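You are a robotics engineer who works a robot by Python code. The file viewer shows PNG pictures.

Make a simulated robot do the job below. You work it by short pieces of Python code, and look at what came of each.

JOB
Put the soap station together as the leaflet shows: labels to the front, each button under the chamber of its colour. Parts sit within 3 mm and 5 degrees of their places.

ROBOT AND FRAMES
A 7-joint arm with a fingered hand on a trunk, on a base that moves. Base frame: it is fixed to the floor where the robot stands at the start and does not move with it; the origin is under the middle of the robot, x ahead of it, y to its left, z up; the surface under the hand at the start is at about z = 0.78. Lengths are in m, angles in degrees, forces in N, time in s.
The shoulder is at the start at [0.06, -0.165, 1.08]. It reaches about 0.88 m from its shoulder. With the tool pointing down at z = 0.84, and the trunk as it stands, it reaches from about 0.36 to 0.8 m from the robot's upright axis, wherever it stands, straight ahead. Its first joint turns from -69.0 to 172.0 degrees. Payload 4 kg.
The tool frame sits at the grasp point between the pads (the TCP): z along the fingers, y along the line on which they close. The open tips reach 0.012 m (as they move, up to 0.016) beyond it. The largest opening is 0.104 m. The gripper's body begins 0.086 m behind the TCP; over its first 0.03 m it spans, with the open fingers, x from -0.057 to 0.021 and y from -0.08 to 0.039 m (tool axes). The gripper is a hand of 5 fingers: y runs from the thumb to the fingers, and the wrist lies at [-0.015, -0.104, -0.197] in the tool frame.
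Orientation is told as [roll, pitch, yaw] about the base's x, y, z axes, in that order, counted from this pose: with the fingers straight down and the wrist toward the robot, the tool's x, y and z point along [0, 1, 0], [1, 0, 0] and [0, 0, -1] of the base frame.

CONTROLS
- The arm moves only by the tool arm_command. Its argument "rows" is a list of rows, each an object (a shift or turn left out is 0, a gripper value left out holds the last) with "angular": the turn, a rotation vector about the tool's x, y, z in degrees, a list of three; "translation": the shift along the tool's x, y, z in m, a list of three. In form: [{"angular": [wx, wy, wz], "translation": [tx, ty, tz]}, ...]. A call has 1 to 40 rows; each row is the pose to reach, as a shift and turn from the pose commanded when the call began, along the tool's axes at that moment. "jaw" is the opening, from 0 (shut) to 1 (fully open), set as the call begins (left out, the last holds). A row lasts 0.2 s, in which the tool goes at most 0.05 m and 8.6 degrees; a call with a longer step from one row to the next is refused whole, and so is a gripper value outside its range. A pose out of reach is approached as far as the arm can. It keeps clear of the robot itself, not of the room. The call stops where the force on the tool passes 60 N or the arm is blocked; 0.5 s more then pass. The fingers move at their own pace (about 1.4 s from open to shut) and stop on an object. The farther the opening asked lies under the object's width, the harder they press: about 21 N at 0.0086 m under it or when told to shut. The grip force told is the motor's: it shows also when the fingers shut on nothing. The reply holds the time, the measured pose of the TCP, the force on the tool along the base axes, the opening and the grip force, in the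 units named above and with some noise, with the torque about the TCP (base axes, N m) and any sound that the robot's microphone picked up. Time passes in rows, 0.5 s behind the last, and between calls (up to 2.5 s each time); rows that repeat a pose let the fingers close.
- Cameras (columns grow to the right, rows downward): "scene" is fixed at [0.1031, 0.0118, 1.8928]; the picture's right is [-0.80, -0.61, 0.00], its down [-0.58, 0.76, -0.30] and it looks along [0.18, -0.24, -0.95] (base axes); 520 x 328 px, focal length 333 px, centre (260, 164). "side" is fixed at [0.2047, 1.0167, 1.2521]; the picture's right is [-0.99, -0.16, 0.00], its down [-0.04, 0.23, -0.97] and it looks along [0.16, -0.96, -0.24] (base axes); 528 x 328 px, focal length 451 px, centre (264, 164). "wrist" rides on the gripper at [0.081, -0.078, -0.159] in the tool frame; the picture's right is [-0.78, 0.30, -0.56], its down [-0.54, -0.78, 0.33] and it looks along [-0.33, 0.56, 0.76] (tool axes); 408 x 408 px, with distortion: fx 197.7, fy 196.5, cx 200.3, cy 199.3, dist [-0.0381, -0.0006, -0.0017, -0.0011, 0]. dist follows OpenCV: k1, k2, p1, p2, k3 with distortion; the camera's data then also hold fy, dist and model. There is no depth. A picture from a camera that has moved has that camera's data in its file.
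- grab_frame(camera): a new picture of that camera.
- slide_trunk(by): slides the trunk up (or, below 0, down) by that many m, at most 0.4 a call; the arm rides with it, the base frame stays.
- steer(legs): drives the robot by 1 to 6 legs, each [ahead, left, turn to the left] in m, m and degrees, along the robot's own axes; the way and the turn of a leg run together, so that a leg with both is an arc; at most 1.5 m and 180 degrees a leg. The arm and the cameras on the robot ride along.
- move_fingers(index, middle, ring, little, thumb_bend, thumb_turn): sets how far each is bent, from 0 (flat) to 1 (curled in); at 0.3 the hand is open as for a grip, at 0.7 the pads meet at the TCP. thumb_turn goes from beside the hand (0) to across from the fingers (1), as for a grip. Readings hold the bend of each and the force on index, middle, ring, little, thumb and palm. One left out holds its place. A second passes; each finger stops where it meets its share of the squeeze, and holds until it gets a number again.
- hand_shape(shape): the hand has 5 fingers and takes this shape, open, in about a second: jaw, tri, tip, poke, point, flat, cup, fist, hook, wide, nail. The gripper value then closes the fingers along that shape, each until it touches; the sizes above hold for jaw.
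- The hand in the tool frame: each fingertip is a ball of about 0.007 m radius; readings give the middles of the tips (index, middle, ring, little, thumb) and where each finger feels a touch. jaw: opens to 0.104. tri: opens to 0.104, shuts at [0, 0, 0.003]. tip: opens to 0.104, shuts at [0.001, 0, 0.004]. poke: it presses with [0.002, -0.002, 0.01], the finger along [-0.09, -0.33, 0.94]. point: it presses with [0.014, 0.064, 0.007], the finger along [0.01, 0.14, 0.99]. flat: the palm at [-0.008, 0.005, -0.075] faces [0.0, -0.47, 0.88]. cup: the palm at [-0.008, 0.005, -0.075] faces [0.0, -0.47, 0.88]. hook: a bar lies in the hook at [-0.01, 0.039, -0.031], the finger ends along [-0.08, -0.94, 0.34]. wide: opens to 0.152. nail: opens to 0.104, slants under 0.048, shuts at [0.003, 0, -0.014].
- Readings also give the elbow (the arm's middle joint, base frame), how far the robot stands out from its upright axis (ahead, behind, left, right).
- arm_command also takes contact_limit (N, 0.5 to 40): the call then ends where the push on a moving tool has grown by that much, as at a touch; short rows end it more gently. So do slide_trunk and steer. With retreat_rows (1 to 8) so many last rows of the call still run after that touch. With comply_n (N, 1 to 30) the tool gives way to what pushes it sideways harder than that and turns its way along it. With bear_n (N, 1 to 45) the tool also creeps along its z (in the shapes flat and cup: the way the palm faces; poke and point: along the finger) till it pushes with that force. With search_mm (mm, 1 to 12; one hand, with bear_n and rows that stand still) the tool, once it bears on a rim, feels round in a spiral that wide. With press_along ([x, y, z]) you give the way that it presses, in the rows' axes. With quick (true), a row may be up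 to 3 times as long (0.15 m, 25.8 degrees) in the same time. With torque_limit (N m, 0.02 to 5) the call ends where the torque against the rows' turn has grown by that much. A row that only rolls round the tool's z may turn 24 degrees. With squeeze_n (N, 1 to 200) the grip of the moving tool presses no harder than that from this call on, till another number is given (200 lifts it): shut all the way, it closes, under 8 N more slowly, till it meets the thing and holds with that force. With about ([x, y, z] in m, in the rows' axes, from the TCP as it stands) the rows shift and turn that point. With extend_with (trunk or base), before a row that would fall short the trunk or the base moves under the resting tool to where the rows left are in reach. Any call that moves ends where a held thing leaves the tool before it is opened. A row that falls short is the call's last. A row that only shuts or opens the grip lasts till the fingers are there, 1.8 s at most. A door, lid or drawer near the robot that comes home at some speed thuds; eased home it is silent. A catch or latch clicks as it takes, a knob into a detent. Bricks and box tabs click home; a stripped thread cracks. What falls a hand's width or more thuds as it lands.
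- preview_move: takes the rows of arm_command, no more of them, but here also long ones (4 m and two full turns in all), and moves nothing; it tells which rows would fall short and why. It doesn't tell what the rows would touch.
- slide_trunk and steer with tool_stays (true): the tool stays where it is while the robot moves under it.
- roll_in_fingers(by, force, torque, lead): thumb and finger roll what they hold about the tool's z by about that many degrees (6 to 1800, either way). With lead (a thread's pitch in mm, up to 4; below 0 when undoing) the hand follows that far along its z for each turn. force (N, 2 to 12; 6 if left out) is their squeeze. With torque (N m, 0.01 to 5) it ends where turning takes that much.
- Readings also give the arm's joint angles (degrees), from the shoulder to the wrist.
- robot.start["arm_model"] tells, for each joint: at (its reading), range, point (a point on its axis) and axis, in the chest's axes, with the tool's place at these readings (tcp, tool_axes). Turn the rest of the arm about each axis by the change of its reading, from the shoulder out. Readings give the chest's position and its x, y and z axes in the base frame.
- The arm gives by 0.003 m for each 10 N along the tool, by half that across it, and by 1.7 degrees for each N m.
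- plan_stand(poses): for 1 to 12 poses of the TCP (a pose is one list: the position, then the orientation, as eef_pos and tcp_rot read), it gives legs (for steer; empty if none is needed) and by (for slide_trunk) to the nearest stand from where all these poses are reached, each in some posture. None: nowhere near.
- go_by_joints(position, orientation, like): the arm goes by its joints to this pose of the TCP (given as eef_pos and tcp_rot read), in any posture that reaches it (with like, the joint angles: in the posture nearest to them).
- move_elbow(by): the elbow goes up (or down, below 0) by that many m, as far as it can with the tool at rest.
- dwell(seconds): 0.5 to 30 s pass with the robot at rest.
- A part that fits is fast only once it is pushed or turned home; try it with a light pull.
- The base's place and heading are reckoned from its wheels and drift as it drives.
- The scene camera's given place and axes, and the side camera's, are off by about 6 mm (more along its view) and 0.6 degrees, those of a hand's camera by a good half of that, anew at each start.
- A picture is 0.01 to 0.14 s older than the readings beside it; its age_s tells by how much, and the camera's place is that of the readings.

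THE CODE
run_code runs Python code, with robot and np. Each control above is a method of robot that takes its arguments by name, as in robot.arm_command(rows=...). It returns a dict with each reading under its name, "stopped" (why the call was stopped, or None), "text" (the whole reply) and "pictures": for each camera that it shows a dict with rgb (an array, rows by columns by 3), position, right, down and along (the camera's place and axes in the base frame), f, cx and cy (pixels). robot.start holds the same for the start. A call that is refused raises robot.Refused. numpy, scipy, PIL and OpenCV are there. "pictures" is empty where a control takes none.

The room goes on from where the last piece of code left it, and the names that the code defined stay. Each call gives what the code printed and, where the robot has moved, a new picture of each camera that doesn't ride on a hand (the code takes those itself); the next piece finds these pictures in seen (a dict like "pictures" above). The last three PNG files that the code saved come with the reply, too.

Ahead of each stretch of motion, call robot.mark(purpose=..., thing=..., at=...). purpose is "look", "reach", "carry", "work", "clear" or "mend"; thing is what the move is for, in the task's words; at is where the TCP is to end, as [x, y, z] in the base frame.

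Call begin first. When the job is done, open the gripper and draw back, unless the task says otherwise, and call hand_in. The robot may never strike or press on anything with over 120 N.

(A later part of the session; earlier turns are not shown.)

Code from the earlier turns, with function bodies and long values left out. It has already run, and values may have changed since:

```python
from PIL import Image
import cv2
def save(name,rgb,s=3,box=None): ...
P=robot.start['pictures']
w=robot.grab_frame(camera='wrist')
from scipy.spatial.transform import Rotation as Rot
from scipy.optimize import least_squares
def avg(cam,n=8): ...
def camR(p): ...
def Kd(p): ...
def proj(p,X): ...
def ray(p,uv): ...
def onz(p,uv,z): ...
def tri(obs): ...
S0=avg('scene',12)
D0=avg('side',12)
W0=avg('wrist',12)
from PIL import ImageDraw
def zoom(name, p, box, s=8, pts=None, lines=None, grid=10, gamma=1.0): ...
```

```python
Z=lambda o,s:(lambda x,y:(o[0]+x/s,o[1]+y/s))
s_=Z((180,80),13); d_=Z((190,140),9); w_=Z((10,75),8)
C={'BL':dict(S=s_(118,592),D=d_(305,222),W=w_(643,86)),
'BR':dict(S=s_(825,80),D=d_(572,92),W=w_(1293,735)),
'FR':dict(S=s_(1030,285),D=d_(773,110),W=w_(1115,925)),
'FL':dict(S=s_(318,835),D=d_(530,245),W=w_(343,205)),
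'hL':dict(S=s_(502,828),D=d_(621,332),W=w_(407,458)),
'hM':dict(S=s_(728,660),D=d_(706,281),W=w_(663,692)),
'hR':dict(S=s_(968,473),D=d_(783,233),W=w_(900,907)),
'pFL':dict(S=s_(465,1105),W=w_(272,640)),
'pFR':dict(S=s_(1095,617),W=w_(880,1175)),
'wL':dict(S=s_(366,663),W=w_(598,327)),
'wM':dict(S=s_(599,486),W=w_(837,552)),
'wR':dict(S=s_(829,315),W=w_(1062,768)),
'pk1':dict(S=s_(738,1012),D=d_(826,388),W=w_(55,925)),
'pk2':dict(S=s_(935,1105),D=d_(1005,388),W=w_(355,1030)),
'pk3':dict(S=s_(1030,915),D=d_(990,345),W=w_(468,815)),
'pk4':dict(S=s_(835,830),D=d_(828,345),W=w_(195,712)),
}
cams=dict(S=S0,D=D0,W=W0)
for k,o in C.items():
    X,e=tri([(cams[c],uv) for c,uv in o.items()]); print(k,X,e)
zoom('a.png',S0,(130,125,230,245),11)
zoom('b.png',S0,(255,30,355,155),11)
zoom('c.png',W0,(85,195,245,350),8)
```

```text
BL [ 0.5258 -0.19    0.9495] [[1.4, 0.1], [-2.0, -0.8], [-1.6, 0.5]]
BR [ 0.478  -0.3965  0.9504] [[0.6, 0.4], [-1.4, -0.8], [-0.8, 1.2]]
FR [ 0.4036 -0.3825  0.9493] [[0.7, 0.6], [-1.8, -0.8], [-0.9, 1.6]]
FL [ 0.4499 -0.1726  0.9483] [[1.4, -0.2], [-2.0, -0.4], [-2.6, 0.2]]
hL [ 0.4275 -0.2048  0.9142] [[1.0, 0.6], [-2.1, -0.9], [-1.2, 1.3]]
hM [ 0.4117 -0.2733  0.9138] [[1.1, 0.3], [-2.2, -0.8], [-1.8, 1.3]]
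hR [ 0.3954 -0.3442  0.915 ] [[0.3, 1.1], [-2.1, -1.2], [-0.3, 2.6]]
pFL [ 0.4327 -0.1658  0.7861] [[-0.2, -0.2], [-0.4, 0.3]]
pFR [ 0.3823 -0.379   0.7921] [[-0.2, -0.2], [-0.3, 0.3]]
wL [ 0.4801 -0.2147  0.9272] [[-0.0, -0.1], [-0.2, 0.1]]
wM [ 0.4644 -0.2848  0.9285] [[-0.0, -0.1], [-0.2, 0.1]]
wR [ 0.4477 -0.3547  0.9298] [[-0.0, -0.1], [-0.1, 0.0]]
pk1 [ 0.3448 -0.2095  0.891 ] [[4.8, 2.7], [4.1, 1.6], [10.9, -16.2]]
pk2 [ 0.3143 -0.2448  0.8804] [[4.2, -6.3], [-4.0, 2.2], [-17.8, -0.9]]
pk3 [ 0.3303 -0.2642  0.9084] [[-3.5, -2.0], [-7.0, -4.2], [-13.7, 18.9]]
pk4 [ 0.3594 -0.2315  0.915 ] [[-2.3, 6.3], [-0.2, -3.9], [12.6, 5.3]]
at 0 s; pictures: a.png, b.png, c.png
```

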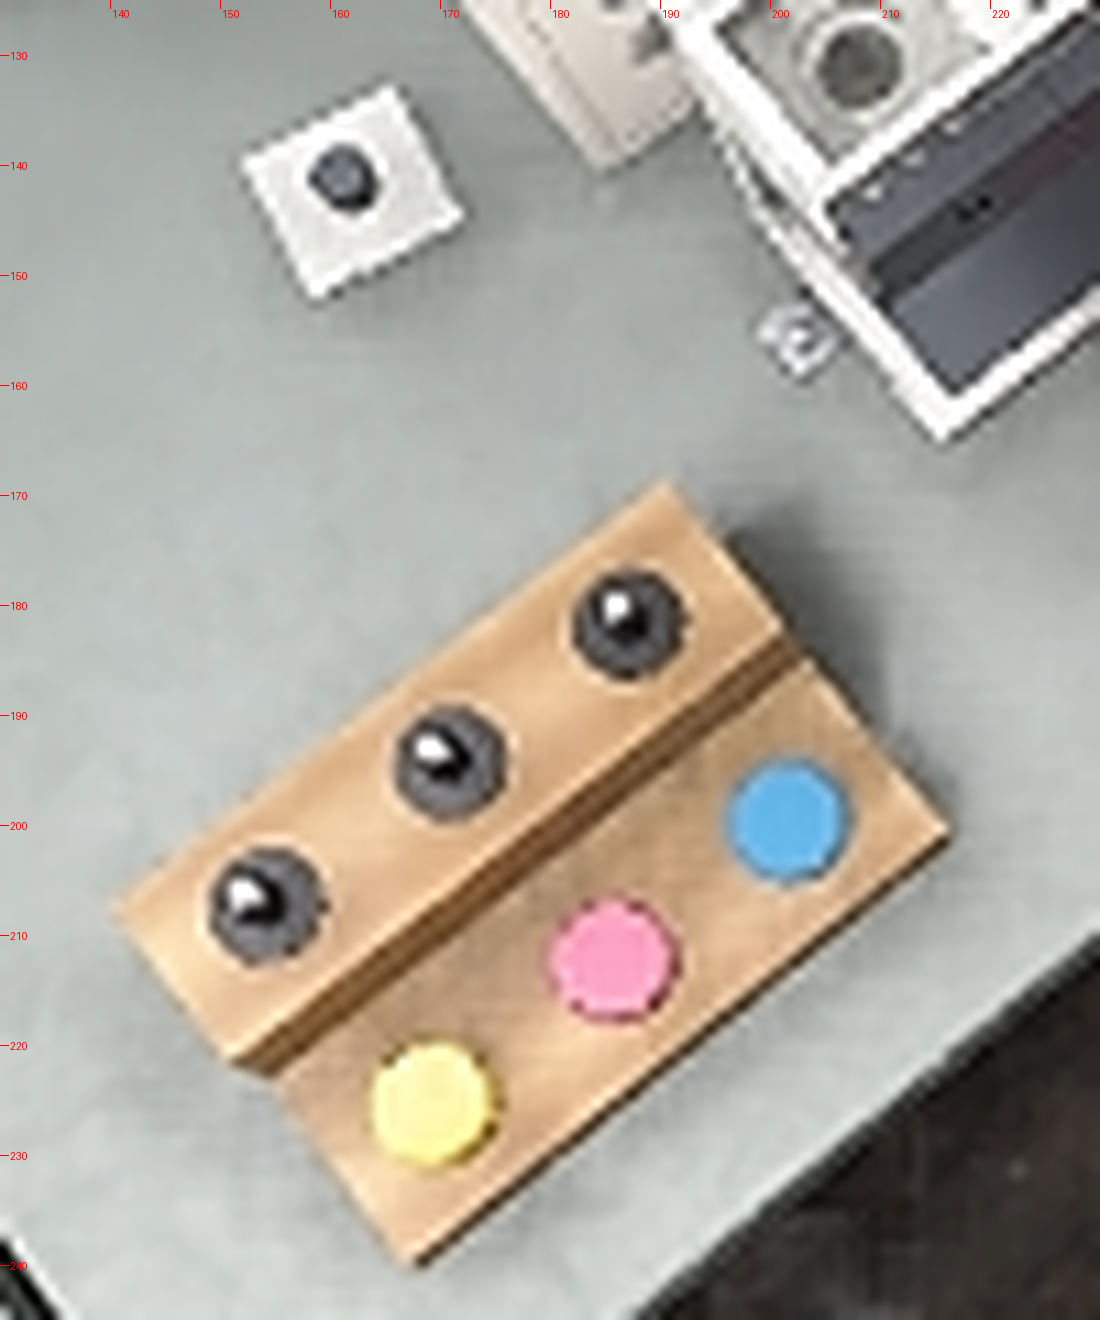

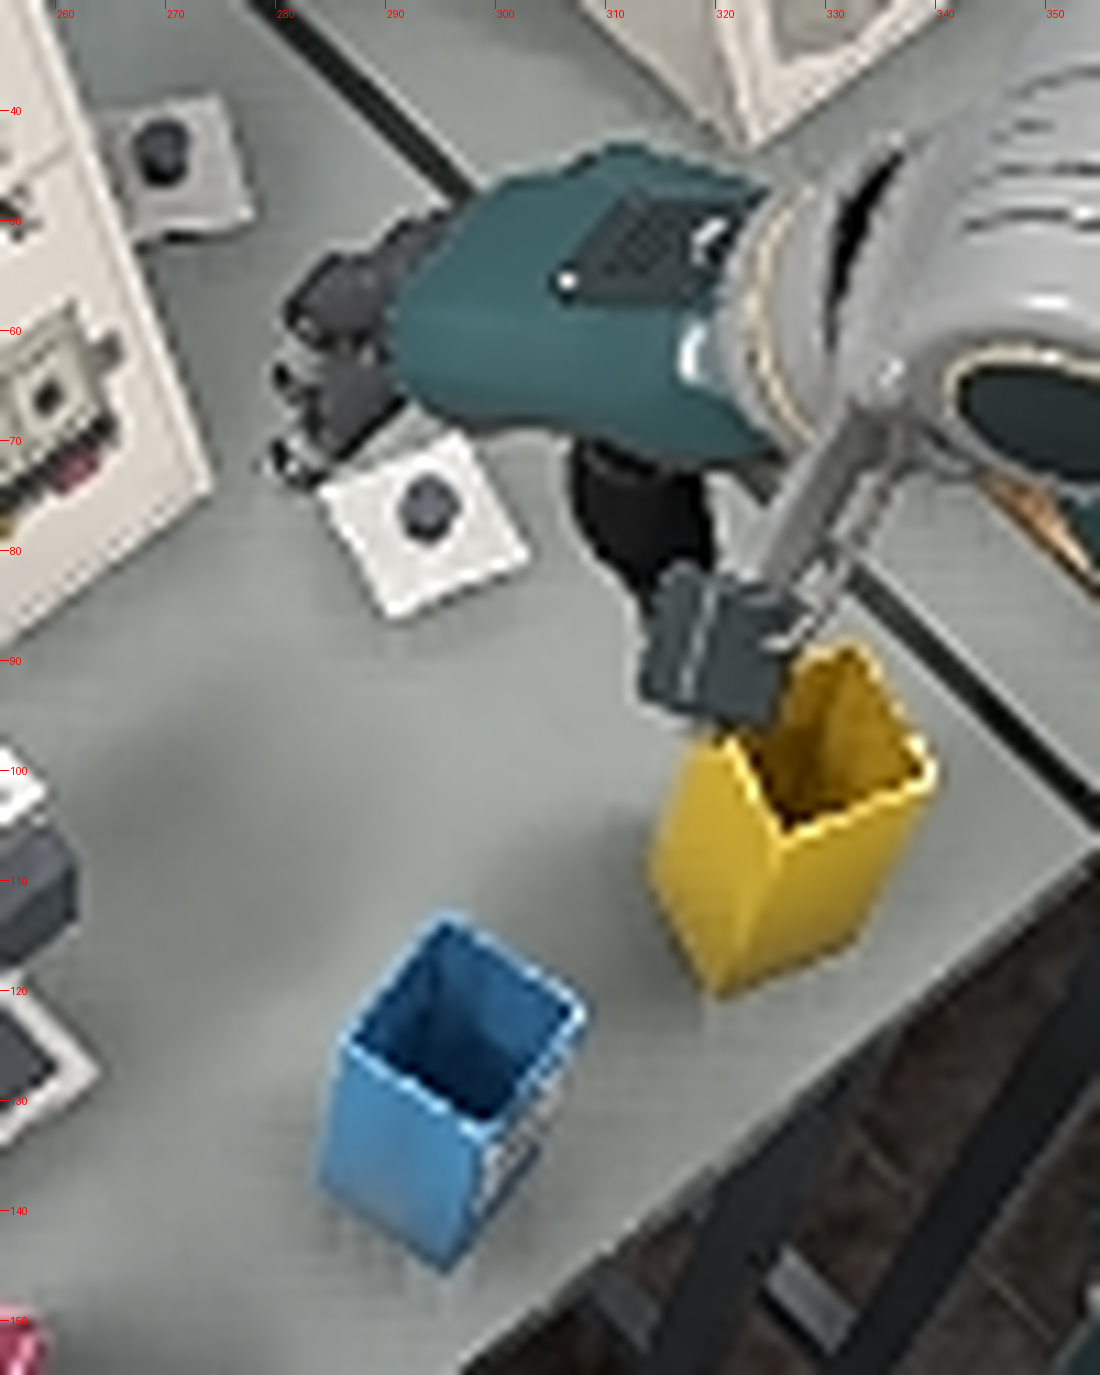

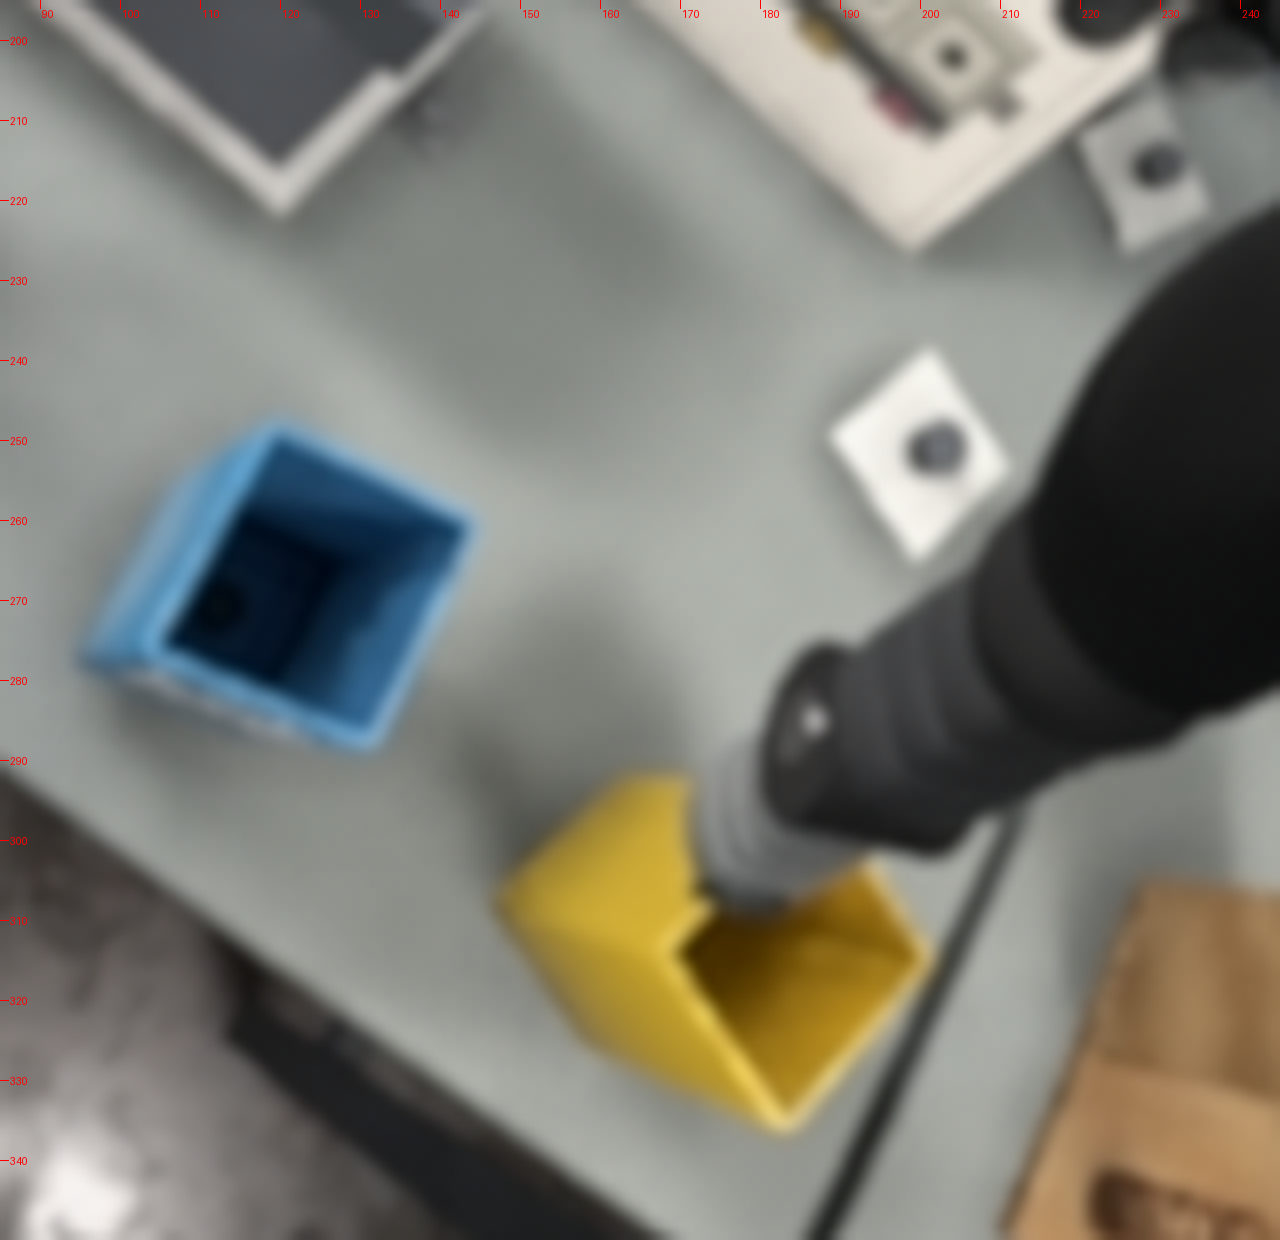

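```python
s2=Z((130,125),11); s3=Z((255,30),11); w3=Z((85,195),8); s1=Z((130,0),9); d1=Z((150,100),10); w1=Z((90,0),6)
C['pk1']['W']=w_(195,712); C['pk2']['W']=w_(55,925); C['pk3']['W']=w_(355,1030); C['pk4']['W']=w_(468,815)
C.update({
'bl1':dict(S=s3(340,1040),W=w3(268,420),D=d_(1060,250)),
'bl2':dict(S=s3(487,1135),W=w3(140,650),D=d_(1213,252)),
'bl3':dict(S=s3(587,1012),W=w3(372,755),D=d_(1210,226)),
'bl4':dict(S=s3(448,910),W=w3(480,522),D=d_(1068,224)),
'ye1':dict(S=s3(785,840),W=w3(662,955)),
'ye2':dict(S=s3(940,772),W=w3(782,1137),D=d_(1335,155)),
'ye3':dict(S=s3(855,645),W=w3(938,957)),
'yeb1':dict(S=s3(720,1000),W=w3(492,900),D=d_(1250,462)),
'lidB1':dict(S=s3(316,490),W=w3(930,343),D=d_(740,365)),
'lidB2':dict(S=s3(393,622),W=w3(828,435)),
'lidB3':dict(S=s3(532,557),W=w3(916,565)),
'lidB4':dict(S=s3(460,428),W=w3(1013,466)),
'lidBk':dict(S=s3(430,503),W=w3(942,447)),
'lidCk':dict(S=s3(160,147),W=w3(1162,165)),
'lidC2':dict(S=s3(255,217),W=w3(1126,255)),
'lidC3':dict(S=s3(218,94),W=w3(1213,212)),
'lidA1':dict(S=s2(238,162),D=d1(178,1247)),
'lidA2':dict(S=s2(314,302),D=d1(325,1292)),
'lidA3':dict(S=s2(467,214),D=d1(455,1224)),
'lidAk':dict(S=s2(340,174),D=d1(315,1187)),
'lfTL':dict(S=s1(42,645),D=d1(87,273),W=w1(411,68)),
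'lfTR':dict(D=d1(765,107),W=w1(1172,947)),
'lfBR':dict(S=s1(1300,672),W=w1(654,1362)),
'lfBL':dict(S=s2(605,178),D=d1(572,1208)),
'wd1':dict(S=s2(667,477),W=w_(122,275),D=d_(420,655)),
'wd2':dict(S=s2(783,630),D=d_(596,683)),
'wd3':dict(S=s2(108,912),D=d_(73,910)),
'wd4':dict(S=s2(228,1063),D=d_(278,947)),
'wd5':dict(S=s2(952,828),D=d_(820,848)),
'wd6':dict(S=s2(412,1268),D=d_(540,1137)),
'v1t':dict(S=s2(617,606),D=d_(456,633)),
'v3t':dict(S=s2(240,893),D=d_(235,793)),
'v1f':dict(S=s2(629,623),D=d_(454,702)),
'v2f':dict(S=s2(451,762),D=d_(352,779)),
'v3f':dict(S=s2(266,905),D=d_(238,866)),
'bB':dict(S=s2(788,820),D=d_(678,826)),
'bP':dict(S=s2(613,960),D=d_(587,911)),
'bY':dict(S=s2(433,1102),D=d_(484,1004)),
})
def adj(p,x):
    q=dict(p); R=camR(p)@Rot.from_rotvec(x[3:6]).as_matrix().T
    q['position']=p['position']+x[:3]; q['right'],q['down'],q['along']=R; return q
names=list(C)
X0=np.array([tri([(cams[c],uv) for c,uv in C[k].items()])[0] for k in names])
def res(v):
    cs={c:adj(cams[c],v[6*i:6*i+6]) for i,c in enumerate('SDW')}
    X=v[18:].reshape(-1,3); r=[]
    for c in 'SDW':
        idx=[i for i,k in enumerate(names) if c in C[k]]
        r+=list(((proj(cs[c],X[idx])-np.array([C[names[i]][c] for i in idx]))/0.4).ravel())
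    for i,(a,b) in enumerate([(.005,.006),(.005,.006),(.003,.004)]):
        r+=list(v[6*i:6*i+3]/a)+list(v[6*i+3:6*i+6]/b)
    return np.array(r)
sol=least_squares(res,np.r_[np.zeros(18),X0.ravel()],loss='soft_l1',x_scale=0.001)
print(sol.x[:18].reshape(3,6))
cs={c:adj(cams[c],sol.x[6*i:6*i+6]) for i,c in enumerate('SDW')}
PT={}
for k in names:
    X,e=tri([(cs[c],uv) for c,uv in C[k].items()]); PT[k]=X; print(k,X,e)
```

```text
[[-0.0001  0.0012 -0.0029 -0.0008 -0.0017  0.0002]
 [ 0.0029  0.0009 -0.0014 -0.0019 -0.0016  0.0051]
 [-0.0009 -0.0007  0.0016  0.006   0.0019  0.0005]]
BL [ 0.5301 -0.1877  0.9488] [[0.3, -0.1], [-0.2, 0.0], [-0.4, -0.2]]
BR [ 0.4829 -0.3959  0.9488] [[-0.3, -0.2], [0.4, 0.2], [0.1, -0.2]]
FR [ 0.408  -0.3818  0.9481] [[-0.1, 0.1], [0.2, 0.1], [0.3, -0.2]]
FL [ 0.4537 -0.1703  0.9479] [[0.3, -0.4], [-0.0, 0.3], [-0.8, -0.7]]
hL [ 0.4313 -0.2027  0.9138] [[0.0, 0.3], [-0.0, -0.1], [0.6, 0.1]]
hM [ 0.4156 -0.2716  0.9131] [[0.3, -0.0], [-0.2, 0.0], [-0.2, -0.2]]
hR [ 0.3995 -0.343   0.9141] [[-0.5, 0.7], [-0.1, -0.4], [1.0, 0.8]]
pFL [ 0.4315 -0.1642  0.7896] [[0.0, 0.0], [0.0, -0.0]]
pFR [ 0.3821 -0.3772  0.7925] [[0.0, 0.1], [0.1, -0.1]]
wL [ 0.4799 -0.2131  0.9282] [[0.0, 0.1], [0.1, -0.1]]
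wM [ 0.4647 -0.2833  0.9282] [[0.0, 0.1], [0.1, -0.0]]
wR [ 0.4487 -0.3537  0.9279] [[0.0, 0.1], [0.1, -0.1]]
pk1 [ 0.3635 -0.2048  0.897 ] [[-0.4, -0.2], [0.8, 0.2], [0.5, -0.4]]
pk2 [ 0.3105 -0.2154  0.8972] [[-0.2, -0.2], [-0.1, -0.0], [-0.5, 0.6]]
pk3 [ 0.3205 -0.2674  0.897 ] [[0.0, 0.2], [-0.3, -0.1], [0.0, 0.3]]
pk4 [ 0.3723 -0.2561  0.8976] [[-0.0, 0.0], [-0.1, -0.1], [-0.1, 0.3]]
bl1 [ 0.3055 -0.3903  0.8988] [[0.0, -0.0], [0.2, -0.4], [0.2, 0.1]]
bl2 [ 0.2528 -0.3909  0.9005] [[0.1, 0.2], [0.0, 0.2], [-0.3, -0.1]]
bl3 [ 0.2535 -0.4437  0.8967] [[0.1, -0.3], [-0.1, -0.9], [0.4, 0.1]]
bl4 [ 0.3062 -0.4449  0.8953] [[-0.3, -0.0], [0.3, 0.0], [0.3, 0.0]]
ye1 [ 0.2377 -0.5245  0.8983] [[0.1, -0.0], [-0.1, -0.1]]
ye2 [ 0.2121 -0.5708  0.8972] [[0.1, 0.5], [0.6, 0.2], [-0.3, -0.0]]
ye3 [ 0.2557 -0.5804  0.9199] [[-0.1, -0.6], [-0.9, 0.5]]
yeb1 [ 0.2388 -0.5252  0.7825] [[-0.2, -0.1], [-0.0, 0.2], [0.1, 0.0]]
lidB1 [ 0.4535 -0.5945  0.7935] [[0.2, 0.0], [-0.2, 0.1], [-0.3, -0.1]]
lidB2 [ 0.4013 -0.5648  0.8014] [[0.0, -0.1], [-0.1, 0.0]]
lidB3 [ 0.3846 -0.6273  0.7763] [[-0.0, 0.0], [0.1, 0.0]]
lidB4 [ 0.4306 -0.6469  0.7883] [[-0.0, 0.0], [0.0, 0.0]]
lidBk [ 0.4171 -0.6075  0.8035] [[-0.0, 0.1], [0.1, 0.0]]
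lidCk [ 0.5784 -0.6709  0.7969] [[0.0, -0.0], [-0.0, -0.0]]
lidC2 [ 0.5407 -0.6765  0.7814] [[-0.1, 0.2], [0.2, 0.1]]
lidC3 [ 0.5783 -0.7067  0.7899] [[0.2, -0.2], [-0.2, -0.1]]
lidA1 [ 0.6705 -0.0984  0.7931] [[0.1, 0.0], [-0.1, -0.0]]
lidA2 [ 0.6202 -0.0781  0.791 ] [[-0.1, -0.0], [0.1, 0.0]]
lidA3 [ 0.6005 -0.1298  0.7924] [[0.0, 0.0], [-0.0, -0.0]]
lidAk [ 0.6351 -0.1135  0.8073] [[-0.0, -0.0], [0.1, 0.0]]
lfTL [ 0.7226 -0.1983  1.0492] [[-0.2, -0.1], [0.2, 0.1], [0.0, 0.1]]
lfTR [ 0.6276 -0.6088  1.0511] [[-0.1, -0.2], [-0.2, 0.2]]
lfBR [ 0.4861 -0.5801  0.7824] [[0.1, -0.4], [-0.5, -0.1]]
lfBL [ 0.5773 -0.1671  0.7846] [[-0.1, -0.1], [0.1, 0.0]]
wd1 [ 0.4739 -0.0971  0.8403] [[0.3, 0.1], [0.0, -0.1], [-0.3, -0.1]]
wd2 [ 0.4168 -0.082   0.8403] [[-0.0, -0.0], [0.0, 0.0]]
wd3 [0.5176 0.1002 0.8394] [[0.1, 0.1], [-0.1, -0.0]]
wd4 [0.4609 0.1112 0.8382] [[0.0, 0.0], [-0.0, -0.0]]
wd5 [ 0.3488 -0.0696  0.7984] [[-0.0, -0.0], [0.0, 0.0]]
wd6 [0.3914 0.1261 0.7997] [[-0.1, -0.1], [0.2, 0.1]]
v1t [ 0.4528 -0.0563  0.8626] [[0.1, 0.0], [-0.1, -0.0]]
v3t [0.4826 0.0717 0.8621] [[0.1, 0.1], [-0.1, -0.0]]
v1f [ 0.4537 -0.0559  0.8418] [[0.1, 0.0], [-0.1, -0.0]]
v2f [0.4678 0.0072 0.8417] [[-0.0, -0.0], [0.0, 0.0]]
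v3f [0.4822 0.0709 0.8416] [[-0.0, -0.0], [0.0, 0.0]]
bB [ 0.3856 -0.0407  0.8144] [[-0.0, -0.0], [0.0, 0.0]]
bP [0.3996 0.0225 0.8144] [[-0.0, -0.0], [0.1, 0.0]]
bY [0.4141 0.0856 0.8148] [[-0.1, -0.0], [0.1, 0.0]]
at 0 s; pictures: none, as the robot has not moved
```

```python
AM=robot.start['arm_model']
q0=np.array(AM['at']); AP=np.array(AM['point']); AA=np.array(AM['axis']); AA/=np.linalg.norm(AA,axis=1,keepdims=True)
RNG=np.array(AM['range'])
def orth(M):
    U,_,Vt=np.linalg.svd(M); return U@Vt
T0p=np.array(AM['tcp']); T0R=orth(np.array(AM['tool_axes']).T)
R0=np.array([[0,1,0],[1,0,0],[0,0,-1.]]).T
def RPY(r,p,y): return Rot.from_euler('xyz',[r,p,y],degrees=True).as_matrix()@R0
def toRPY(R): return Rot.from_matrix(R@R0.T).as_euler('xyz',degrees=True)
def rv(a,deg): return Rot.from_rotvec(np.array(a,float)/np.linalg.norm(a)*np.radians(deg)).as_matrix()
def fk(q,chest=(0,-0.0047,1.0802)):
    R=np.eye(3);t=np.zeros(3);pts=[];axs=[]
    for i in range(7):
        pts.append(R@AP[i]+t); axs.append(R@AA[i])
        Ri=cv2.Rodrigues(AA[i]*np.radians(q[i]-q0[i]))[0]; ti=AP[i]-Ri@AP[i]
        t=R@ti+t; R=R@Ri
    c=np.array(chest)
    return R@T0p+t+c,R@T0R,np.array(pts)+c,np.array(axs)
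def ik(p,R,qs,chest=(0,-0.0047,1.0802),it=80,mid=0.0):
    q=np.array(qs,float)
    for k in range(it):
        pp,RR,pts,axs=fk(q,chest)
        e=np.r_[p-pp,0.3*cv2.Rodrigues(R@RR.T)[0].ravel()]
        if np.linalg.norm(e)<2e-4 and (mid==0 or k>25): break
        J=np.array([np.r_[np.cross(axs[i],pp-pts[i]),0.3*axs[i]] for i in range(7)]).T
        free=np.ones(7)
        for _ in range(3):
            Jf=J*free; Ji=Jf.T@np.linalg.inv(Jf@Jf.T+1e-4*np.eye(6)); dq=Ji@e
            if mid:
                m=(q-RNG.mean(1))/(RNG[:,1]-RNG[:,0])*2
                dq+=(np.eye(7)-Ji@Jf)@(-mid*m**3*free)*(k<25)
            dq=np.degrees(dq); dq*=min(1,20/max(np.abs(dq).max(),1e-9))
            bad=((q+dq<RNG[:,0])&(q<=RNG[:,0]+1e-6))|((q+dq>RNG[:,1])&(q>=RNG[:,1]-1e-6))
            if not bad.any(): break
            free[bad]=0
        q=np.clip(q+dq,RNG[:,0],RNG[:,1])
    return q,np.linalg.norm(e),fk(q,chest)[2][3]
print(fk(q0)[0],fk(q0)[2])
TH=-12.6
U=np.array([np.cos(np.radians(TH)),np.sin(np.radians(TH)),0]); V=np.array([-U[1],U[0],0]); UP=np.array([0,0,1.])
def Rzx(z,x):
    z=np.array(z,float);z/=np.linalg.norm(z);x=np.array(x,float);x=x-z*(x@z);x/=np.linalg.norm(x);return np.c_[x,np.cross(z,x),z]
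ca=lambda a:np.cos(np.radians(a)); sa=lambda a:np.sin(np.radians(a))
poses={'v3':([.482,.071,.855],RPY(0,0,20)),'v1':([.454,-.056,.855],RPY(0,0,10)),'wL':([.48,-.213,.94],RPY(0,0,0)),'wRhi':([.449,-.354,1.02],RPY(0,0,0)),
'lidL':([.48,-.213,1.09],RPY(0,0,TH)),'lidR':([.449,-.354,1.09],RPY(0,0,TH)),'chR':([.449,-.354,1.09],RPY(0,0,TH)),
'pink':([.342,-.236,.87],RPY(0,0,101.3-180)),'pink2':([.342,-.236,.87],RPY(0,0,11.3)),'blue':([.279,-.417,.87],RPY(0,0,0)),'yel':([.248,-.56,.87],RPY(0,0,-30)),
'lidA':([.635,-.113,.80],RPY(0,0,-20)),'lidB':([.417,-.607,.80],RPY(0,0,-25)),'lidC':([.578,-.671,.80],RPY(0,0,-20)),
'bY':([.414,.086,.81],RPY(0,0,30))}
for a in (0,25,45):
    for s in (1,-1):
        for nm in ('hL','hR'):
            poses[f'{nm}_a{a}_s{s}']=(PT[nm]-0.02*U,Rzx(ca(a)*U-sa(a)*UP,s*UP))
for dz in (0,0.15,0.25):
    print('dz',dz)
    for k,(p,R) in poses.items():
        q,e,el=ik(np.array(p),R,q0,(0,-.0047,1.08+dz),mid=0.3)
        print(f'{k:12s}',np.round(q),round(e,4),np.round(el,2))
```

```text
[ 0.3022 -0.4204  1.1124] [[ 0.0593 -0.0953  1.0805]
 [ 0.0593 -0.1653  1.0808]
 [ 0.0552 -0.2652  1.0606]
 [ 0.0549 -0.5021  1.0308]
 [ 0.103  -0.4934  1.123 ]
 [ 0.1977 -0.4341  1.3097]
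 [ 0.2308 -0.4344  1.2658]]
dz 0
v3           [-66. 147.  61. 124.  57. -51.  86.] 0.0577 [ 0.33 -0.34  1.19]
v1           [-56. 144.  46. 132.  52. -54. 101.] 0.0 [ 0.3  -0.35  1.23]
wL           [-28. 123.  28. 128.  74. -50.  69.] 0.0 [ 0.16 -0.45  1.24]
wRhi         [  6.  93.  18. 118.  86. -77.  29.] 0.0 [ 0.08 -0.5   1.11]
lidL         [-18. 128.  41. 117.  97. -70.  65.] 0.0 [ 0.14 -0.42  1.29]
lidR         [  5. 109.  20. 114.  94. -76.  42.] 0.0 [ 0.07 -0.48  1.2 ]
chR          [  5. 109.  20. 114.  94. -76.  42.] 0.0 [ 0.07 -0.48  1.2 ]
pink         [-41. 140.  31. 143.  86. -85. 164.] 0.0 [ 0.25 -0.38  1.27]
pink2        [-19.  68.  26. 144.  65. -79.  31.] 0.0251 [ 0.04 -0.48  0.96]
blue         [-34.  39.  67. 135.  72. -92.  -3.] 0.0 [-0.08 -0.4   0.87]
yel          [-32.  40.  74. 120.  57. -94.   3.] 0.0 [-0.07 -0.4   0.87]
lidA         [-66. 147.  45. 100.  61. -51. 102.] 0.0431 [ 0.33 -0.34  1.19]
lidB         [-13.  56.  38.  91.  53. -72.   5.] 0.0 [ 0.03 -0.46  0.9 ]
lidC         [-66. 121.  11.  47. 164. -26. -30.] 0.0196 [ 0.23 -0.45  1.14]
bY           [-66. 147.  55. 133.  46. -45.  91.] 0.0716 [ 0.33 -0.34  1.19]
hL_a0_s1     [-15.   4. -29. 137. -86. -79. 148.] 0.0 [-0.01 -0.18  0.75]
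hR_a0_s1     [-26.  -9.  11. 144. -61. -42. 139.] 0.0042 [-0.07 -0.12  0.77]
hL_a0_s-1    [-39.  39.  14. 144.  49. -11. -99.] 0.0157 [-0.09 -0.38  0.86]
hR_a0_s-1    [ -21.    7.   55.  134.   99.  -67. -142.] 0.0 [-0.05 -0.22  0.76]
hL_a25_s1    [ -66.  114.   69.  144.   41. -115.  172.] 0.1629 [ 0.2  -0.47  1.14]
hR_a25_s1    [ -8.  -3.   7. 144. -48. -76. 105.] 0.0469 [ 0.03 -0.15  0.74]
hL_a25_s-1   [-18.  37.  23. 144.  63. -55. -81.] 0.0365 [-0.   -0.38  0.82]
hR_a25_s-1   [ -24.   27.   54.  137.   89.  -71. -104.] 0.0 [-0.05 -0.34  0.81]
hL_a45_s1    [ -66.  114.   72.  144.   58. -115.  172.] 0.1167 [ 0.21 -0.47  1.14]
hR_a45_s1    [  77.   80.  -85.  144.   35. -115.  172.] 0.0368 [ 0.13 -0.5   1.07]
hL_a45_s-1   [-11.  66.  18. 144.  70. -58. -47.] 0.01 [ 0.05 -0.48  0.95]
hR_a45_s-1   [-22.  44.  52. 133.  91. -80. -81.] 0.0 [-0.02 -0.41  0.86]
dz 0.15
v3           [-66. 147.  40. 124.  33. -36. 104.] 0.131 [ 0.33 -0.34  1.34]
v1           [-66. 147.  30. 127.  24. -43. 119.] 0.0535 [ 0.33 -0.34  1.33]
wL           [-54. 126.  26. 126.  38. -43.  96.] 0.0 [ 0.24 -0.44  1.34]
wRhi         [-12.  74.  20. 123.  64. -71.  28.] 0.0 [ 0.06 -0.49  1.14]
lidL         [-31. 126.  31. 129.  72. -58.  85.] 0.0 [ 0.18 -0.43  1.4 ]
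lidR         [ -3.  85.  17. 125.  67. -79.  46.] 0.0 [ 0.08 -0.5   1.21]
chR          [ -3.  85.  17. 125.  67. -79.  46.] 0.0 [ 0.08 -0.5   1.21]
pink         [-66. 143.  27. 133.  66. -77. 172.] 0.0269 [ 0.32 -0.36  1.33]
pink2        [-30.  46.   9. 139.  33. -66.  19.] 0.0 [-0.04 -0.41  1.02]
blue         [-34.  22.  50. 126.  55. -76. -21.] 0.0 [-0.1  -0.31  0.97]
yel          [-27.  23.  61. 112.  45. -77. -10.] 0.0 [-0.07 -0.32  0.95]
lidA         [-66. 147.  28. 104.  45. -36. 120.] 0.1339 [ 0.33 -0.34  1.33]
lidB         [ -7.  43.  30.  78.  44. -57.  -6.] 0.0 [ 0.05 -0.4   0.99]
lidC         [ 59.  45. -23.   2.  72. -41. -44.] 0.0359 [ 0.28 -0.4   1.12]
bY           [-66. 147.  35. 130.  19. -32. 108.] 0.1569 [ 0.33 -0.34  1.33]
hL_a0_s1     [-19.  19. -34. 115. -83. -89. 172.] 0.0613 [-0.03 -0.27  0.92]
hR_a0_s1     [-33.   2.   4. 120.  92.  48.   4.] 0.0 [-0.11 -0.18  0.93]
hL_a0_s-1    [-38.  40.  -6. 124.  35.  12. -97.] 0.0 [-0.09 -0.38  1.01]
hR_a0_s-1    [ -20.   -5.   51.  114.  100.  -73. -172.] 0.0001 [-0.04 -0.15  0.91]
hL_a25_s1    [-20.  -1. -22. 127. -73. -78. 140.] 0.0 [-0.04 -0.15  0.91]
hR_a25_s1    [-29.  -6.  10. 134. -51. -53. 127.] 0.0 [-0.09 -0.13  0.92]
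hL_a25_s-1   [-36.  41.   4. 135.  39. -23. -79.] 0.0 [-0.07 -0.39  1.01]
hR_a25_s-1   [ -31.   15.   41.  123.   88.  -61. -133.] 0.0 [-0.09 -0.27  0.94]
hL_a45_s1    [-12.  -8. -18. 131. -63. -92. 113.] 0.0 [ 0.01 -0.12  0.9 ]
hR_a45_s1    [-18.  -2.  10. 138. -39. -80. 102.] 0.0 [-0.03 -0.16  0.9 ]
hL_a45_s-1   [-25.  51.   4. 136.  50. -43. -62.] 0.0 [-0.01 -0.43  1.03]
hR_a45_s-1   [ -30.   30.   38.  124.   82.  -68. -104.] 0.0 [-0.07 -0.35  0.97]
dz 0.25
v3           [-66. 147.  31. 129.   5. -39. 129.] 0.2058 [ 0.33 -0.34  1.43]
v1           [ 14.  32. -49. 110.   6. -67.  46.] 0.0 [ 0.15 -0.33  1.05]
wL           [ 17.  55. -38. 118.  26. -66.  49.] 0.0 [ 0.13 -0.44  1.14]
wRhi         [-16.  69.   8. 119.  51. -59.  28.] 0.0 [ 0.05 -0.48  1.21]
lidL         [-47. 128.  29. 129.  50. -54. 101.] 0.0 [ 0.23 -0.43  1.46]
lidR         [-13.  78.  12. 125.  53. -69.  48.] 0.0 [ 0.06 -0.5   1.26]
chR          [-13.  78.  12. 125.  53. -69.  48.] 0.0 [ 0.06 -0.5   1.26]
pink         [ -13.    9.  -12.  121.  -32. -105.   84.] 0.0 [ 0.   -0.22  1.  ]
pink2        [-30.  33.   3. 126.  26. -55.   6.] 0.0 [-0.07 -0.35  1.08]
blue         [-33.  16.  41. 114.  51. -64. -31.] 0.0 [-0.1  -0.27  1.05]
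yel          [-24.  17.  56. 101.  41. -64. -19.] 0.0 [-0.06 -0.28  1.03]
lidA         [-66. 147.  22. 112.  20. -40. 145.] 0.218 [ 0.33 -0.34  1.43]
lidB         [ -1.  37.  27.  61.  44. -45. -18.] 0.0 [ 0.07 -0.38  1.06]
lidC         [ 48.  39. -27.   2.  89. -35. -51.] 0.1109 [ 0.27 -0.37  1.16]
bY           [ 17.  18. -61.  98.   3. -60.  35.] 0.0 [ 0.16 -0.25  1.02]
hL_a0_s1     [-21.  -1. -18.  93.  76.  69.  17.] 0.0 [-0.04 -0.15  1.01]
hR_a0_s1     [-29.   4.   1.  99.  79.  52.  25.] 0.0 [-0.09 -0.19  1.02]
hL_a0_s-1    [ -28.   41.  -22.  105.   35.   28. -100.] 0.0 [-0.05 -0.39  1.09]
hR_a0_s-1    [   3.  -22.   77.  103.   77. -102. -172.] 0.1126 [ 0.08 -0.06  1.01]
hL_a25_s1    [-22.   0. -20. 110. -76. -72. 159.] 0.0 [-0.05 -0.16  1.01]
hR_a25_s1    [-29. -10.  13. 116. -66. -39. 145.] 0.0 [-0.08 -0.11  1.03]
hL_a25_s-1   [-32.  42. -10. 119.  35.  -6. -81.] 0.0 [-0.06 -0.39  1.1 ]
hR_a25_s-1   [ -29.   10.   36.  108.   91.  -58. -152.] 0.0 [-0.09 -0.24  1.03]
hL_a45_s1    [-17.  -5. -16. 117. -61. -81. 129.] 0.0 [-0.02 -0.13  1.  ]
hR_a45_s1    [-24.  -3.   9. 123. -44. -64. 116.] 0.0 [-0.06 -0.15  1.01]
hL_a45_s-1   [-25.  48.  -9. 123.  46. -28. -69.] 0.0 [-0.02 -0.42  1.12]
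hR_a45_s-1   [ -31.   27.   29.  112.   82.  -58. -119.] 0.0 [-0.08 -0.33  1.06]
at 0 s; pictures: none, as the robot has not moved
```

```python
def ikall(p,R,chest,n=14,seed=0):
    rng=np.random.default_rng(seed); out=[]
    starts=[q0,[-20,40,20,120,50,-60,0],[0,30,-40,110,10,-60,40],[-30,30,30,120,80,-60,-100],[-20,10,-20,120,-60,-80,130]]
    starts+=[RNG[:,0]+(RNG[:,1]-RNG[:,0])*rng.uniform(.2,.8,7) for _ in range(n-5)]
    for s in starts:
        q,e,el=ik(np.array(p,float),R,s,chest,mid=0.15)
        if e<1e-3:
            m=np.min(np.minimum(q-RNG[:,0],RNG[:,1]-q)); out.append((m,q,el))
    return sorted(out,key=lambda t:-t[0])
keys=['v3','v1','wL','wRhi','lidL','lidR','pink','pink2','blue','yel','lidA','lidB','lidC','bY','hL_a25_s-1','hR_a25_s-1']
for dz in (0.1,0.18):
    print('dz',dz)
    for k in keys:
        o=ikall(*poses[k],(0,-.0047,1.08+dz),n=7)
        print(f'{k:12s}',*( (round(o[0][0]),np.round(o[0][1]),np.round(o[0][2],2)) if o else ['none']))
L=[list(map(float,poses[k][0]))+list(map(float,toRPY(poses[k][1]))) for k in ['v3','wL','lidL','lidR','pink','blue','yel','lidA','bY','hL_a25_s-1','hR_a25_s-1']]
print(robot.plan_stand(poses=L)['text'])
print(robot.plan_stand(poses=L+[[.578,-.671,.80,0,0,-20]])['text'])
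```

```text
dz 0.1
v3           26 [ 39.  17. -57. 113.  19. -89.  44.] [ 0.27 -0.25  0.93]
v1           17 [ 11.  12. -23. 127.   6. -96.  19.] [ 0.14 -0.23  0.86]
wL           16 [  35.   62.  -35.  128. -135.   83. -130.] [ 0.17 -0.46  1.05]
wRhi         21 [ -0.  73.  18. 123.  68. -81.  27.] [ 0.08 -0.49  1.09]
lidL         18 [-25. 126.  34. 126.  81. -62.  78.] [ 0.16 -0.43  1.36]
lidR         22 [  12.   98.    4.  122. -102.   73. -132.] [ 0.07 -0.5   1.23]
pink         4 [  -0.  -17.    1.  138.  -58. -111.   41.] [ 0.08 -0.07  0.85]
pink2        none
blue         13 [  1. 126. -66. 131. 124.  19. -21.] [ 0.06 -0.45  1.37]
yel          28 [-29.  28.  65. 116.  48. -83.  -5.] [-0.07 -0.34  0.92]
lidA         32 [ 37.  19. -38.  85.   7. -83.  53.] [ 0.27 -0.26  0.93]
lidB         54 [-12.  50.  30.  84.  49. -60.   1.] [ 0.03 -0.43  0.97]
lidC         none
bY           25 [ 11.   5. -41. 119.   3. -87.  14.] [ 0.14 -0.18  0.85]
hL_a25_s-1   2 [  30.   89.  -77.  142.  136.   33. -147.] [ 0.08 -0.5   1.16]
hR_a25_s-1   15 [  1. 113. -63. 129. -97. -43.  96.] [ 0.07 -0.49  1.3 ]
dz 0.18
v3           37 [ 29.  16. -56. 105.  11. -78.  40.] [ 0.23 -0.25  0.98]
v1           25 [  2.  10. -22. 119.   1. -81.  16.] [ 0.09 -0.22  0.93]
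wL           20 [  8.  28.  -4. 124.  22. -91.  19.] [ 0.12 -0.32  0.97]
wRhi         22 [ -21.   77.   20.  122. -119.   63. -149.] [ 0.05 -0.5   1.19]
lidL         15 [  56.   62.  -45.  129. -129.   97. -115.] [ 0.21 -0.46  1.18]
lidR         18 [  -6.   81.   17.  126. -117.   77. -134.] [ 0.07 -0.5   1.22]
pink         12 [ -10.  -11.   -0.  130.  -48. -103.   58.] [ 0.02 -0.1   0.93]
pink2        8 [ -32.   56.    0.  136. -153.   55. -149.] [-0.02 -0.45  1.09]
blue         21 [ -4. 111. -64. 123. 133.  23. -36.] [ 0.08 -0.49  1.37]
yel          35 [-26.  21.  60. 109.  43. -74. -13.] [-0.07 -0.3   0.98]
lidA         39 [ 33.  16. -39.  76.   2. -71.  55.] [ 0.25 -0.25  0.99]
lidB         61 [ -5.  79. -31.  74.  66. -18.  31.] [ 0.07 -0.5   1.19]
lidC         none
bY           35 [ 12.  13. -50. 109.   4. -72.  25.] [ 0.14 -0.23  0.94]
hL_a25_s-1   13 [  26.   80.  -82.  131.  120.   36. -137.] [ 0.1  -0.5   1.19]
hR_a25_s-1   25 [-14.  99. -53. 119. -99. -43.  90.] [ 0.08 -0.5   1.3 ]
legs: []
by: 0.1
legs: [[0.075, -0.15, 0.0]]
by: -0.3
at 0 s; pictures: scene, side
```

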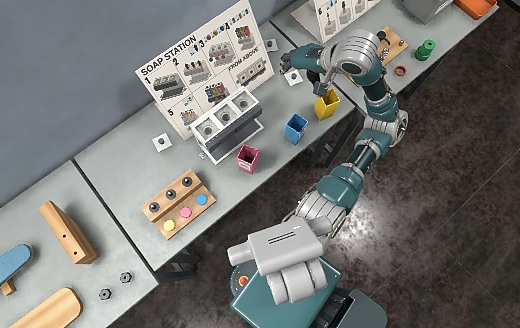

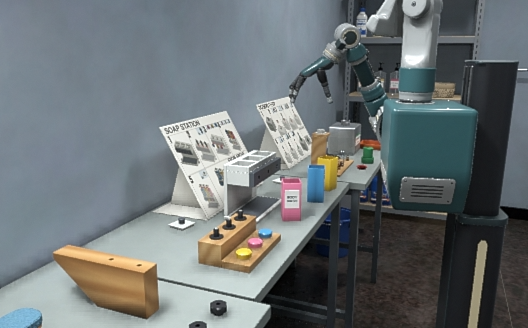

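```python
from scipy.spatial.transform import Slerp
ST={'r':robot.start}
def pose(r=None):
    r=r or ST['r']; return np.array(r['eef_pos'],float),RPY(*r['tcp_rot'])
def brief(r):
    ST['r']=r
    print('t',r['time_s'],'pos',r['eef_pos'],'rot',r['tcp_rot'],'F',r['ft_force'],'gap',r['finger_gap'],'grip',r['grip_force'],'stop',r['stopped'])
    print('   q',r['joint angles'],'elbow',r['elbow'],'ff',r['finger forces'])
    for l in r['text'].split('\n'):
        if not any(l.startswith(k) for k in robot.start.keys()): print('   *',l)
    return r
def torows(ps,Rs,base=None):
    p0,Rb=base or pose()
    return [{'translation':(Rb.T@(p-p0)).tolist(),'angular':np.degrees(Rot.from_matrix(Rb.T@R).as_rotvec()).tolist()} for p,R in zip(ps,Rs)]
def plan(wps,v=0.04,w=7.0,blend=0.04,base=None,nmin=2):
    p0,Rb=base or pose()
    Ps=[p0]+[np.array(a,float) for a,_ in wps]; Rs=[Rb]
    for _,R in wps: Rs.append(Rs[-1] if R is None else R)
    Q=np.c_[np.array(Ps),np.arange(len(Ps))]; D=[Q[0]]
    for i in range(1,len(Q)-1):
        la=np.linalg.norm(Q[i,:3]-Q[i-1,:3]); lb=np.linalg.norm(Q[i+1,:3]-Q[i,:3])
        b=blend[i-1] if hasattr(blend,'__len__') else blend
        A=Q[i]+(Q[i-1]-Q[i])*min(.5,b/max(la,1e-6)); B=Q[i]+(Q[i+1]-Q[i])*min(.5,b/max(lb,1e-6))
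        D+=list(np.linspace(D[-1],A,30)[1:])
        D+=[(1-t)**2*A+2*t*(1-t)*Q[i]+t*t*B for t in np.linspace(0,1,30)[1:]]
    D+=list(np.linspace(D[-1],Q[-1],30)[1:]); D=np.array(D)
    sl=Slerp(np.arange(len(Rs)),Rot.from_matrix(Rs)); RR=sl(np.clip(D[:,3],0,len(Rs)-1))
    m=np.maximum(np.linalg.norm(np.diff(D[:,:3],axis=0),axis=1)/v,np.degrees((RR[:-1].inv()*RR[1:]).magnitude())/w)+1e-9
    M=np.r_[0,np.cumsum(m)]
    n=nmin
    while True:
        k=np.arange(n); sp=np.minimum(1,np.minimum((k+1)/2.5,(n-k)/3.5))
        if sp.sum()>=M[-1]: break
        n+=1
    s=np.cumsum(sp)/sp.sum()*M[-1]
    Di=np.array([np.interp(s,M,D[:,j]) for j in range(4)]).T
    return Di[:,:3],sl(np.clip(Di[:,3],0,len(Rs)-1)).as_matrix()
def prev(wps,**k):
    ps,Rs=plan(wps,**k); r=robot.preview_move(rows=torows(ps,Rs,k.get('base'))); print(len(ps),r['text']); return r
def go(wps,v=0.04,w=7.0,blend=0.04,base=None,hold=0,**kw):
    ps,Rs=plan(wps,v,w,blend,base); rows=torows(ps,Rs,base); rows+=[rows[-1]]*hold
    return brief(robot.arm_command(rows=rows,**kw))
WS={}
def shot(name,n=8):
    p=avg('wrist',n); p['tcp']=pose(); p['rd']={k:v for k,v in ST['r'].items() if k!='pictures'}; WS[name]=p; return p
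W0['tcp']=pose(); WS['0']=W0
robot.mark(purpose='reach',thing='first valve',at=[0.454,-0.056,0.855])
brief(robot.slide_trunk(by=0.18,tool_stays=True))
r=brief(robot.hand_shape(shape='tri')); print(r['fingertips'],r['bend'])
shot('1')
zoom('c.png',WS['1'],(0,0,408,408),3,grid=50)
prev([([0.39,-0.27,1.04],RPY(0,0,5)),([0.44,-0.07,0.97],RPY(0,0,10)),([0.454,-0.056,0.855],None)])
```

```text
t 3.2 pos [0.3029, -0.4259, 1.1084] rot [0.1, 0.1, 0.1] F [-0.8, 0.3, -0.6] gap 0.1037 grip 0.0 stop None
   q [-20.2, 49.0, 65.5, 131.5, 74.9, -104.7, 3.1] elbow [-0.0047, -0.4312, 1.0593] ff [0.0, 0.1, 0.1, 0.0, 0.0, 0.1]
t 4.1 pos [0.303, -0.4261, 1.1091] rot [0.1, 0.1, 0.1] F [-0.3, 0.3, -0.4] gap 0.1023 grip 0.1 stop None
   q [-20.1, 49.1, 65.5, 131.5, 75.0, -104.8, 3.2] elbow [-0.0047, -0.4312, 1.0593] ff [0.1, 0.0, 0.1, 0.0, 0.1, 0.0]
[[0.0078, 0.0577, 0.0027], [-0.0083, 0.0597, 0.0044], [-0.0247, -0.007, -0.049], [-0.0363, -0.0092, -0.0555], [0.0002, -0.0583, 0.0023]] [0.31, 0.3, 0.92, 0.93, 0.3, 0.97]
16 every row is in reach
fingertips at the last pose, as now bent (base frame): [[0.511, -0.036, 0.852], [0.515, -0.053, 0.851], [0.452, -0.08, 0.905], [0.452, -0.092, 0.911], [0.397, -0.064, 0.853]]
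at 4 s; pictures: scene, side, c.png
```

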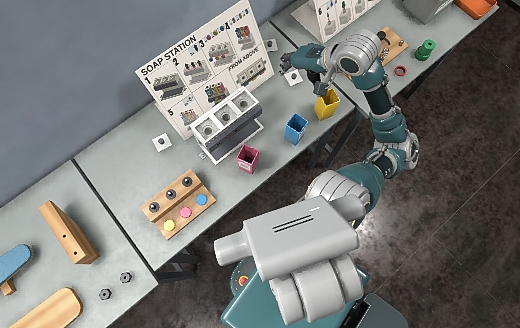

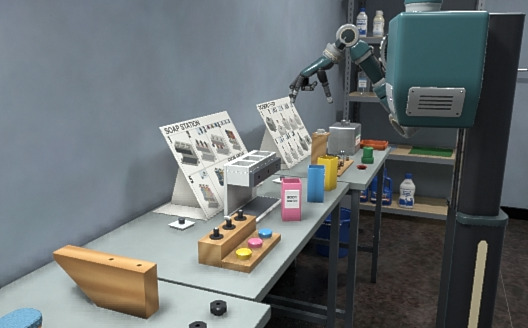

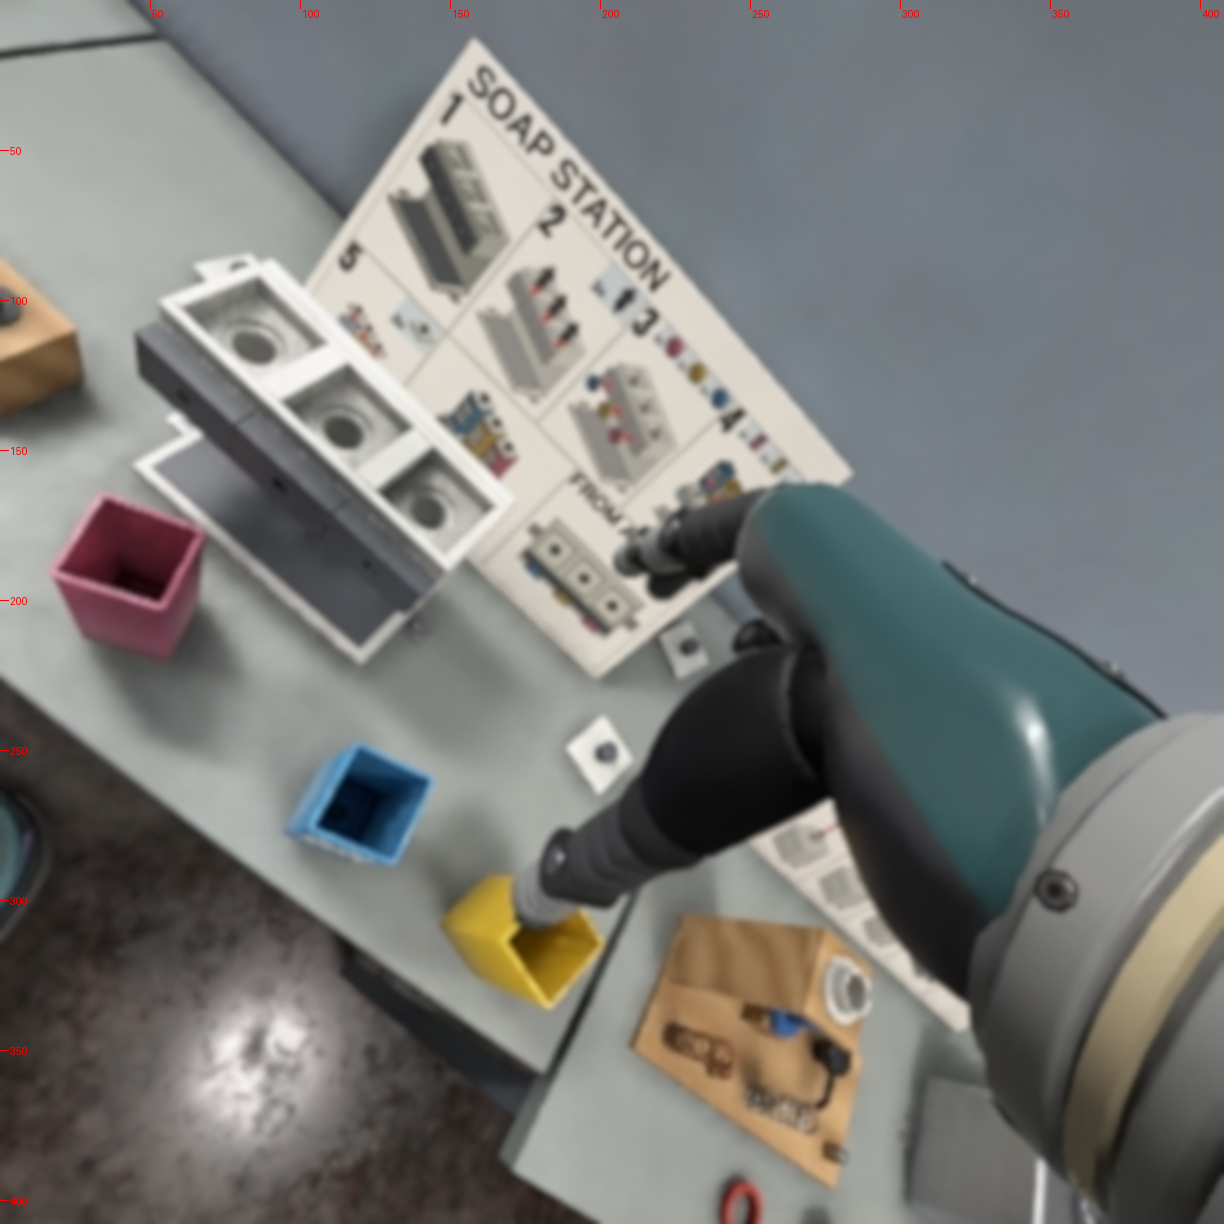

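```python
go([([0.385,-0.255,1.01],RPY(0,0,5))],jaw=0.36)
shot('2'); print(ST['r']['fingertips'])
zoom('b.png',WS['2'],(0,0,408,408),3.5,grid=20)
go([([0.43,-0.10,0.96],RPY(0,0,10)),([0.4535,-0.056,0.895],RPY(0,0,10))])
shot('3'); print(ST['r']['fingertips'])
zoom('c.png',WS['3'],(0,0,408,408),3.5,grid=20)
```

```text
t 6.8 pos [0.3855, -0.2534, 1.0099] rot [0.0, -0.2, 4.7] F [0.3, 1.0, 1.3] gap 0.0374 grip 0.2 stop None
   q [-10.5, 58.7, 11.3, 142.4, 47.7, -82.8, 33.9] elbow [0.0484, -0.4586, 1.0882] ff [0.0, 0.0, 0.0, 0.0, 0.1, 0.0]
   * joints allow a turn about the tool's z of: [10.0, -230.0]
[[0.0088, 0.0265, 0.0037], [-0.0093, 0.0263, 0.0038], [-0.0248, -0.007, -0.0555], [-0.0372, -0.0081, -0.0618], [-0.0002, -0.0267, 0.0033]]
t 9.2 pos [0.4529, -0.0554, 0.8939] rot [0.0, 0.4, 10.2] F [0.8, 0.3, -0.6] gap 0.0374 grip 0.0 stop None
   q [17.9, 29.5, -40.4, 123.8, 12.6, -86.0, 39.7] elbow [0.1666, -0.3221, 0.9817] ff [0.1, 0.0, 0.1, 0.0, 0.0, 0.0]
   * joints allow a turn about the tool's z of: [70.0, -230.0]
[[0.0088, 0.0265, 0.0037], [-0.0093, 0.0263, 0.0038], [-0.0248, -0.007, -0.0555], [-0.0372, -0.0081, -0.0618], [-0.0002, -0.0267, 0.0033]]
at 9 s; pictures: scene, side, b.png, c.png
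```

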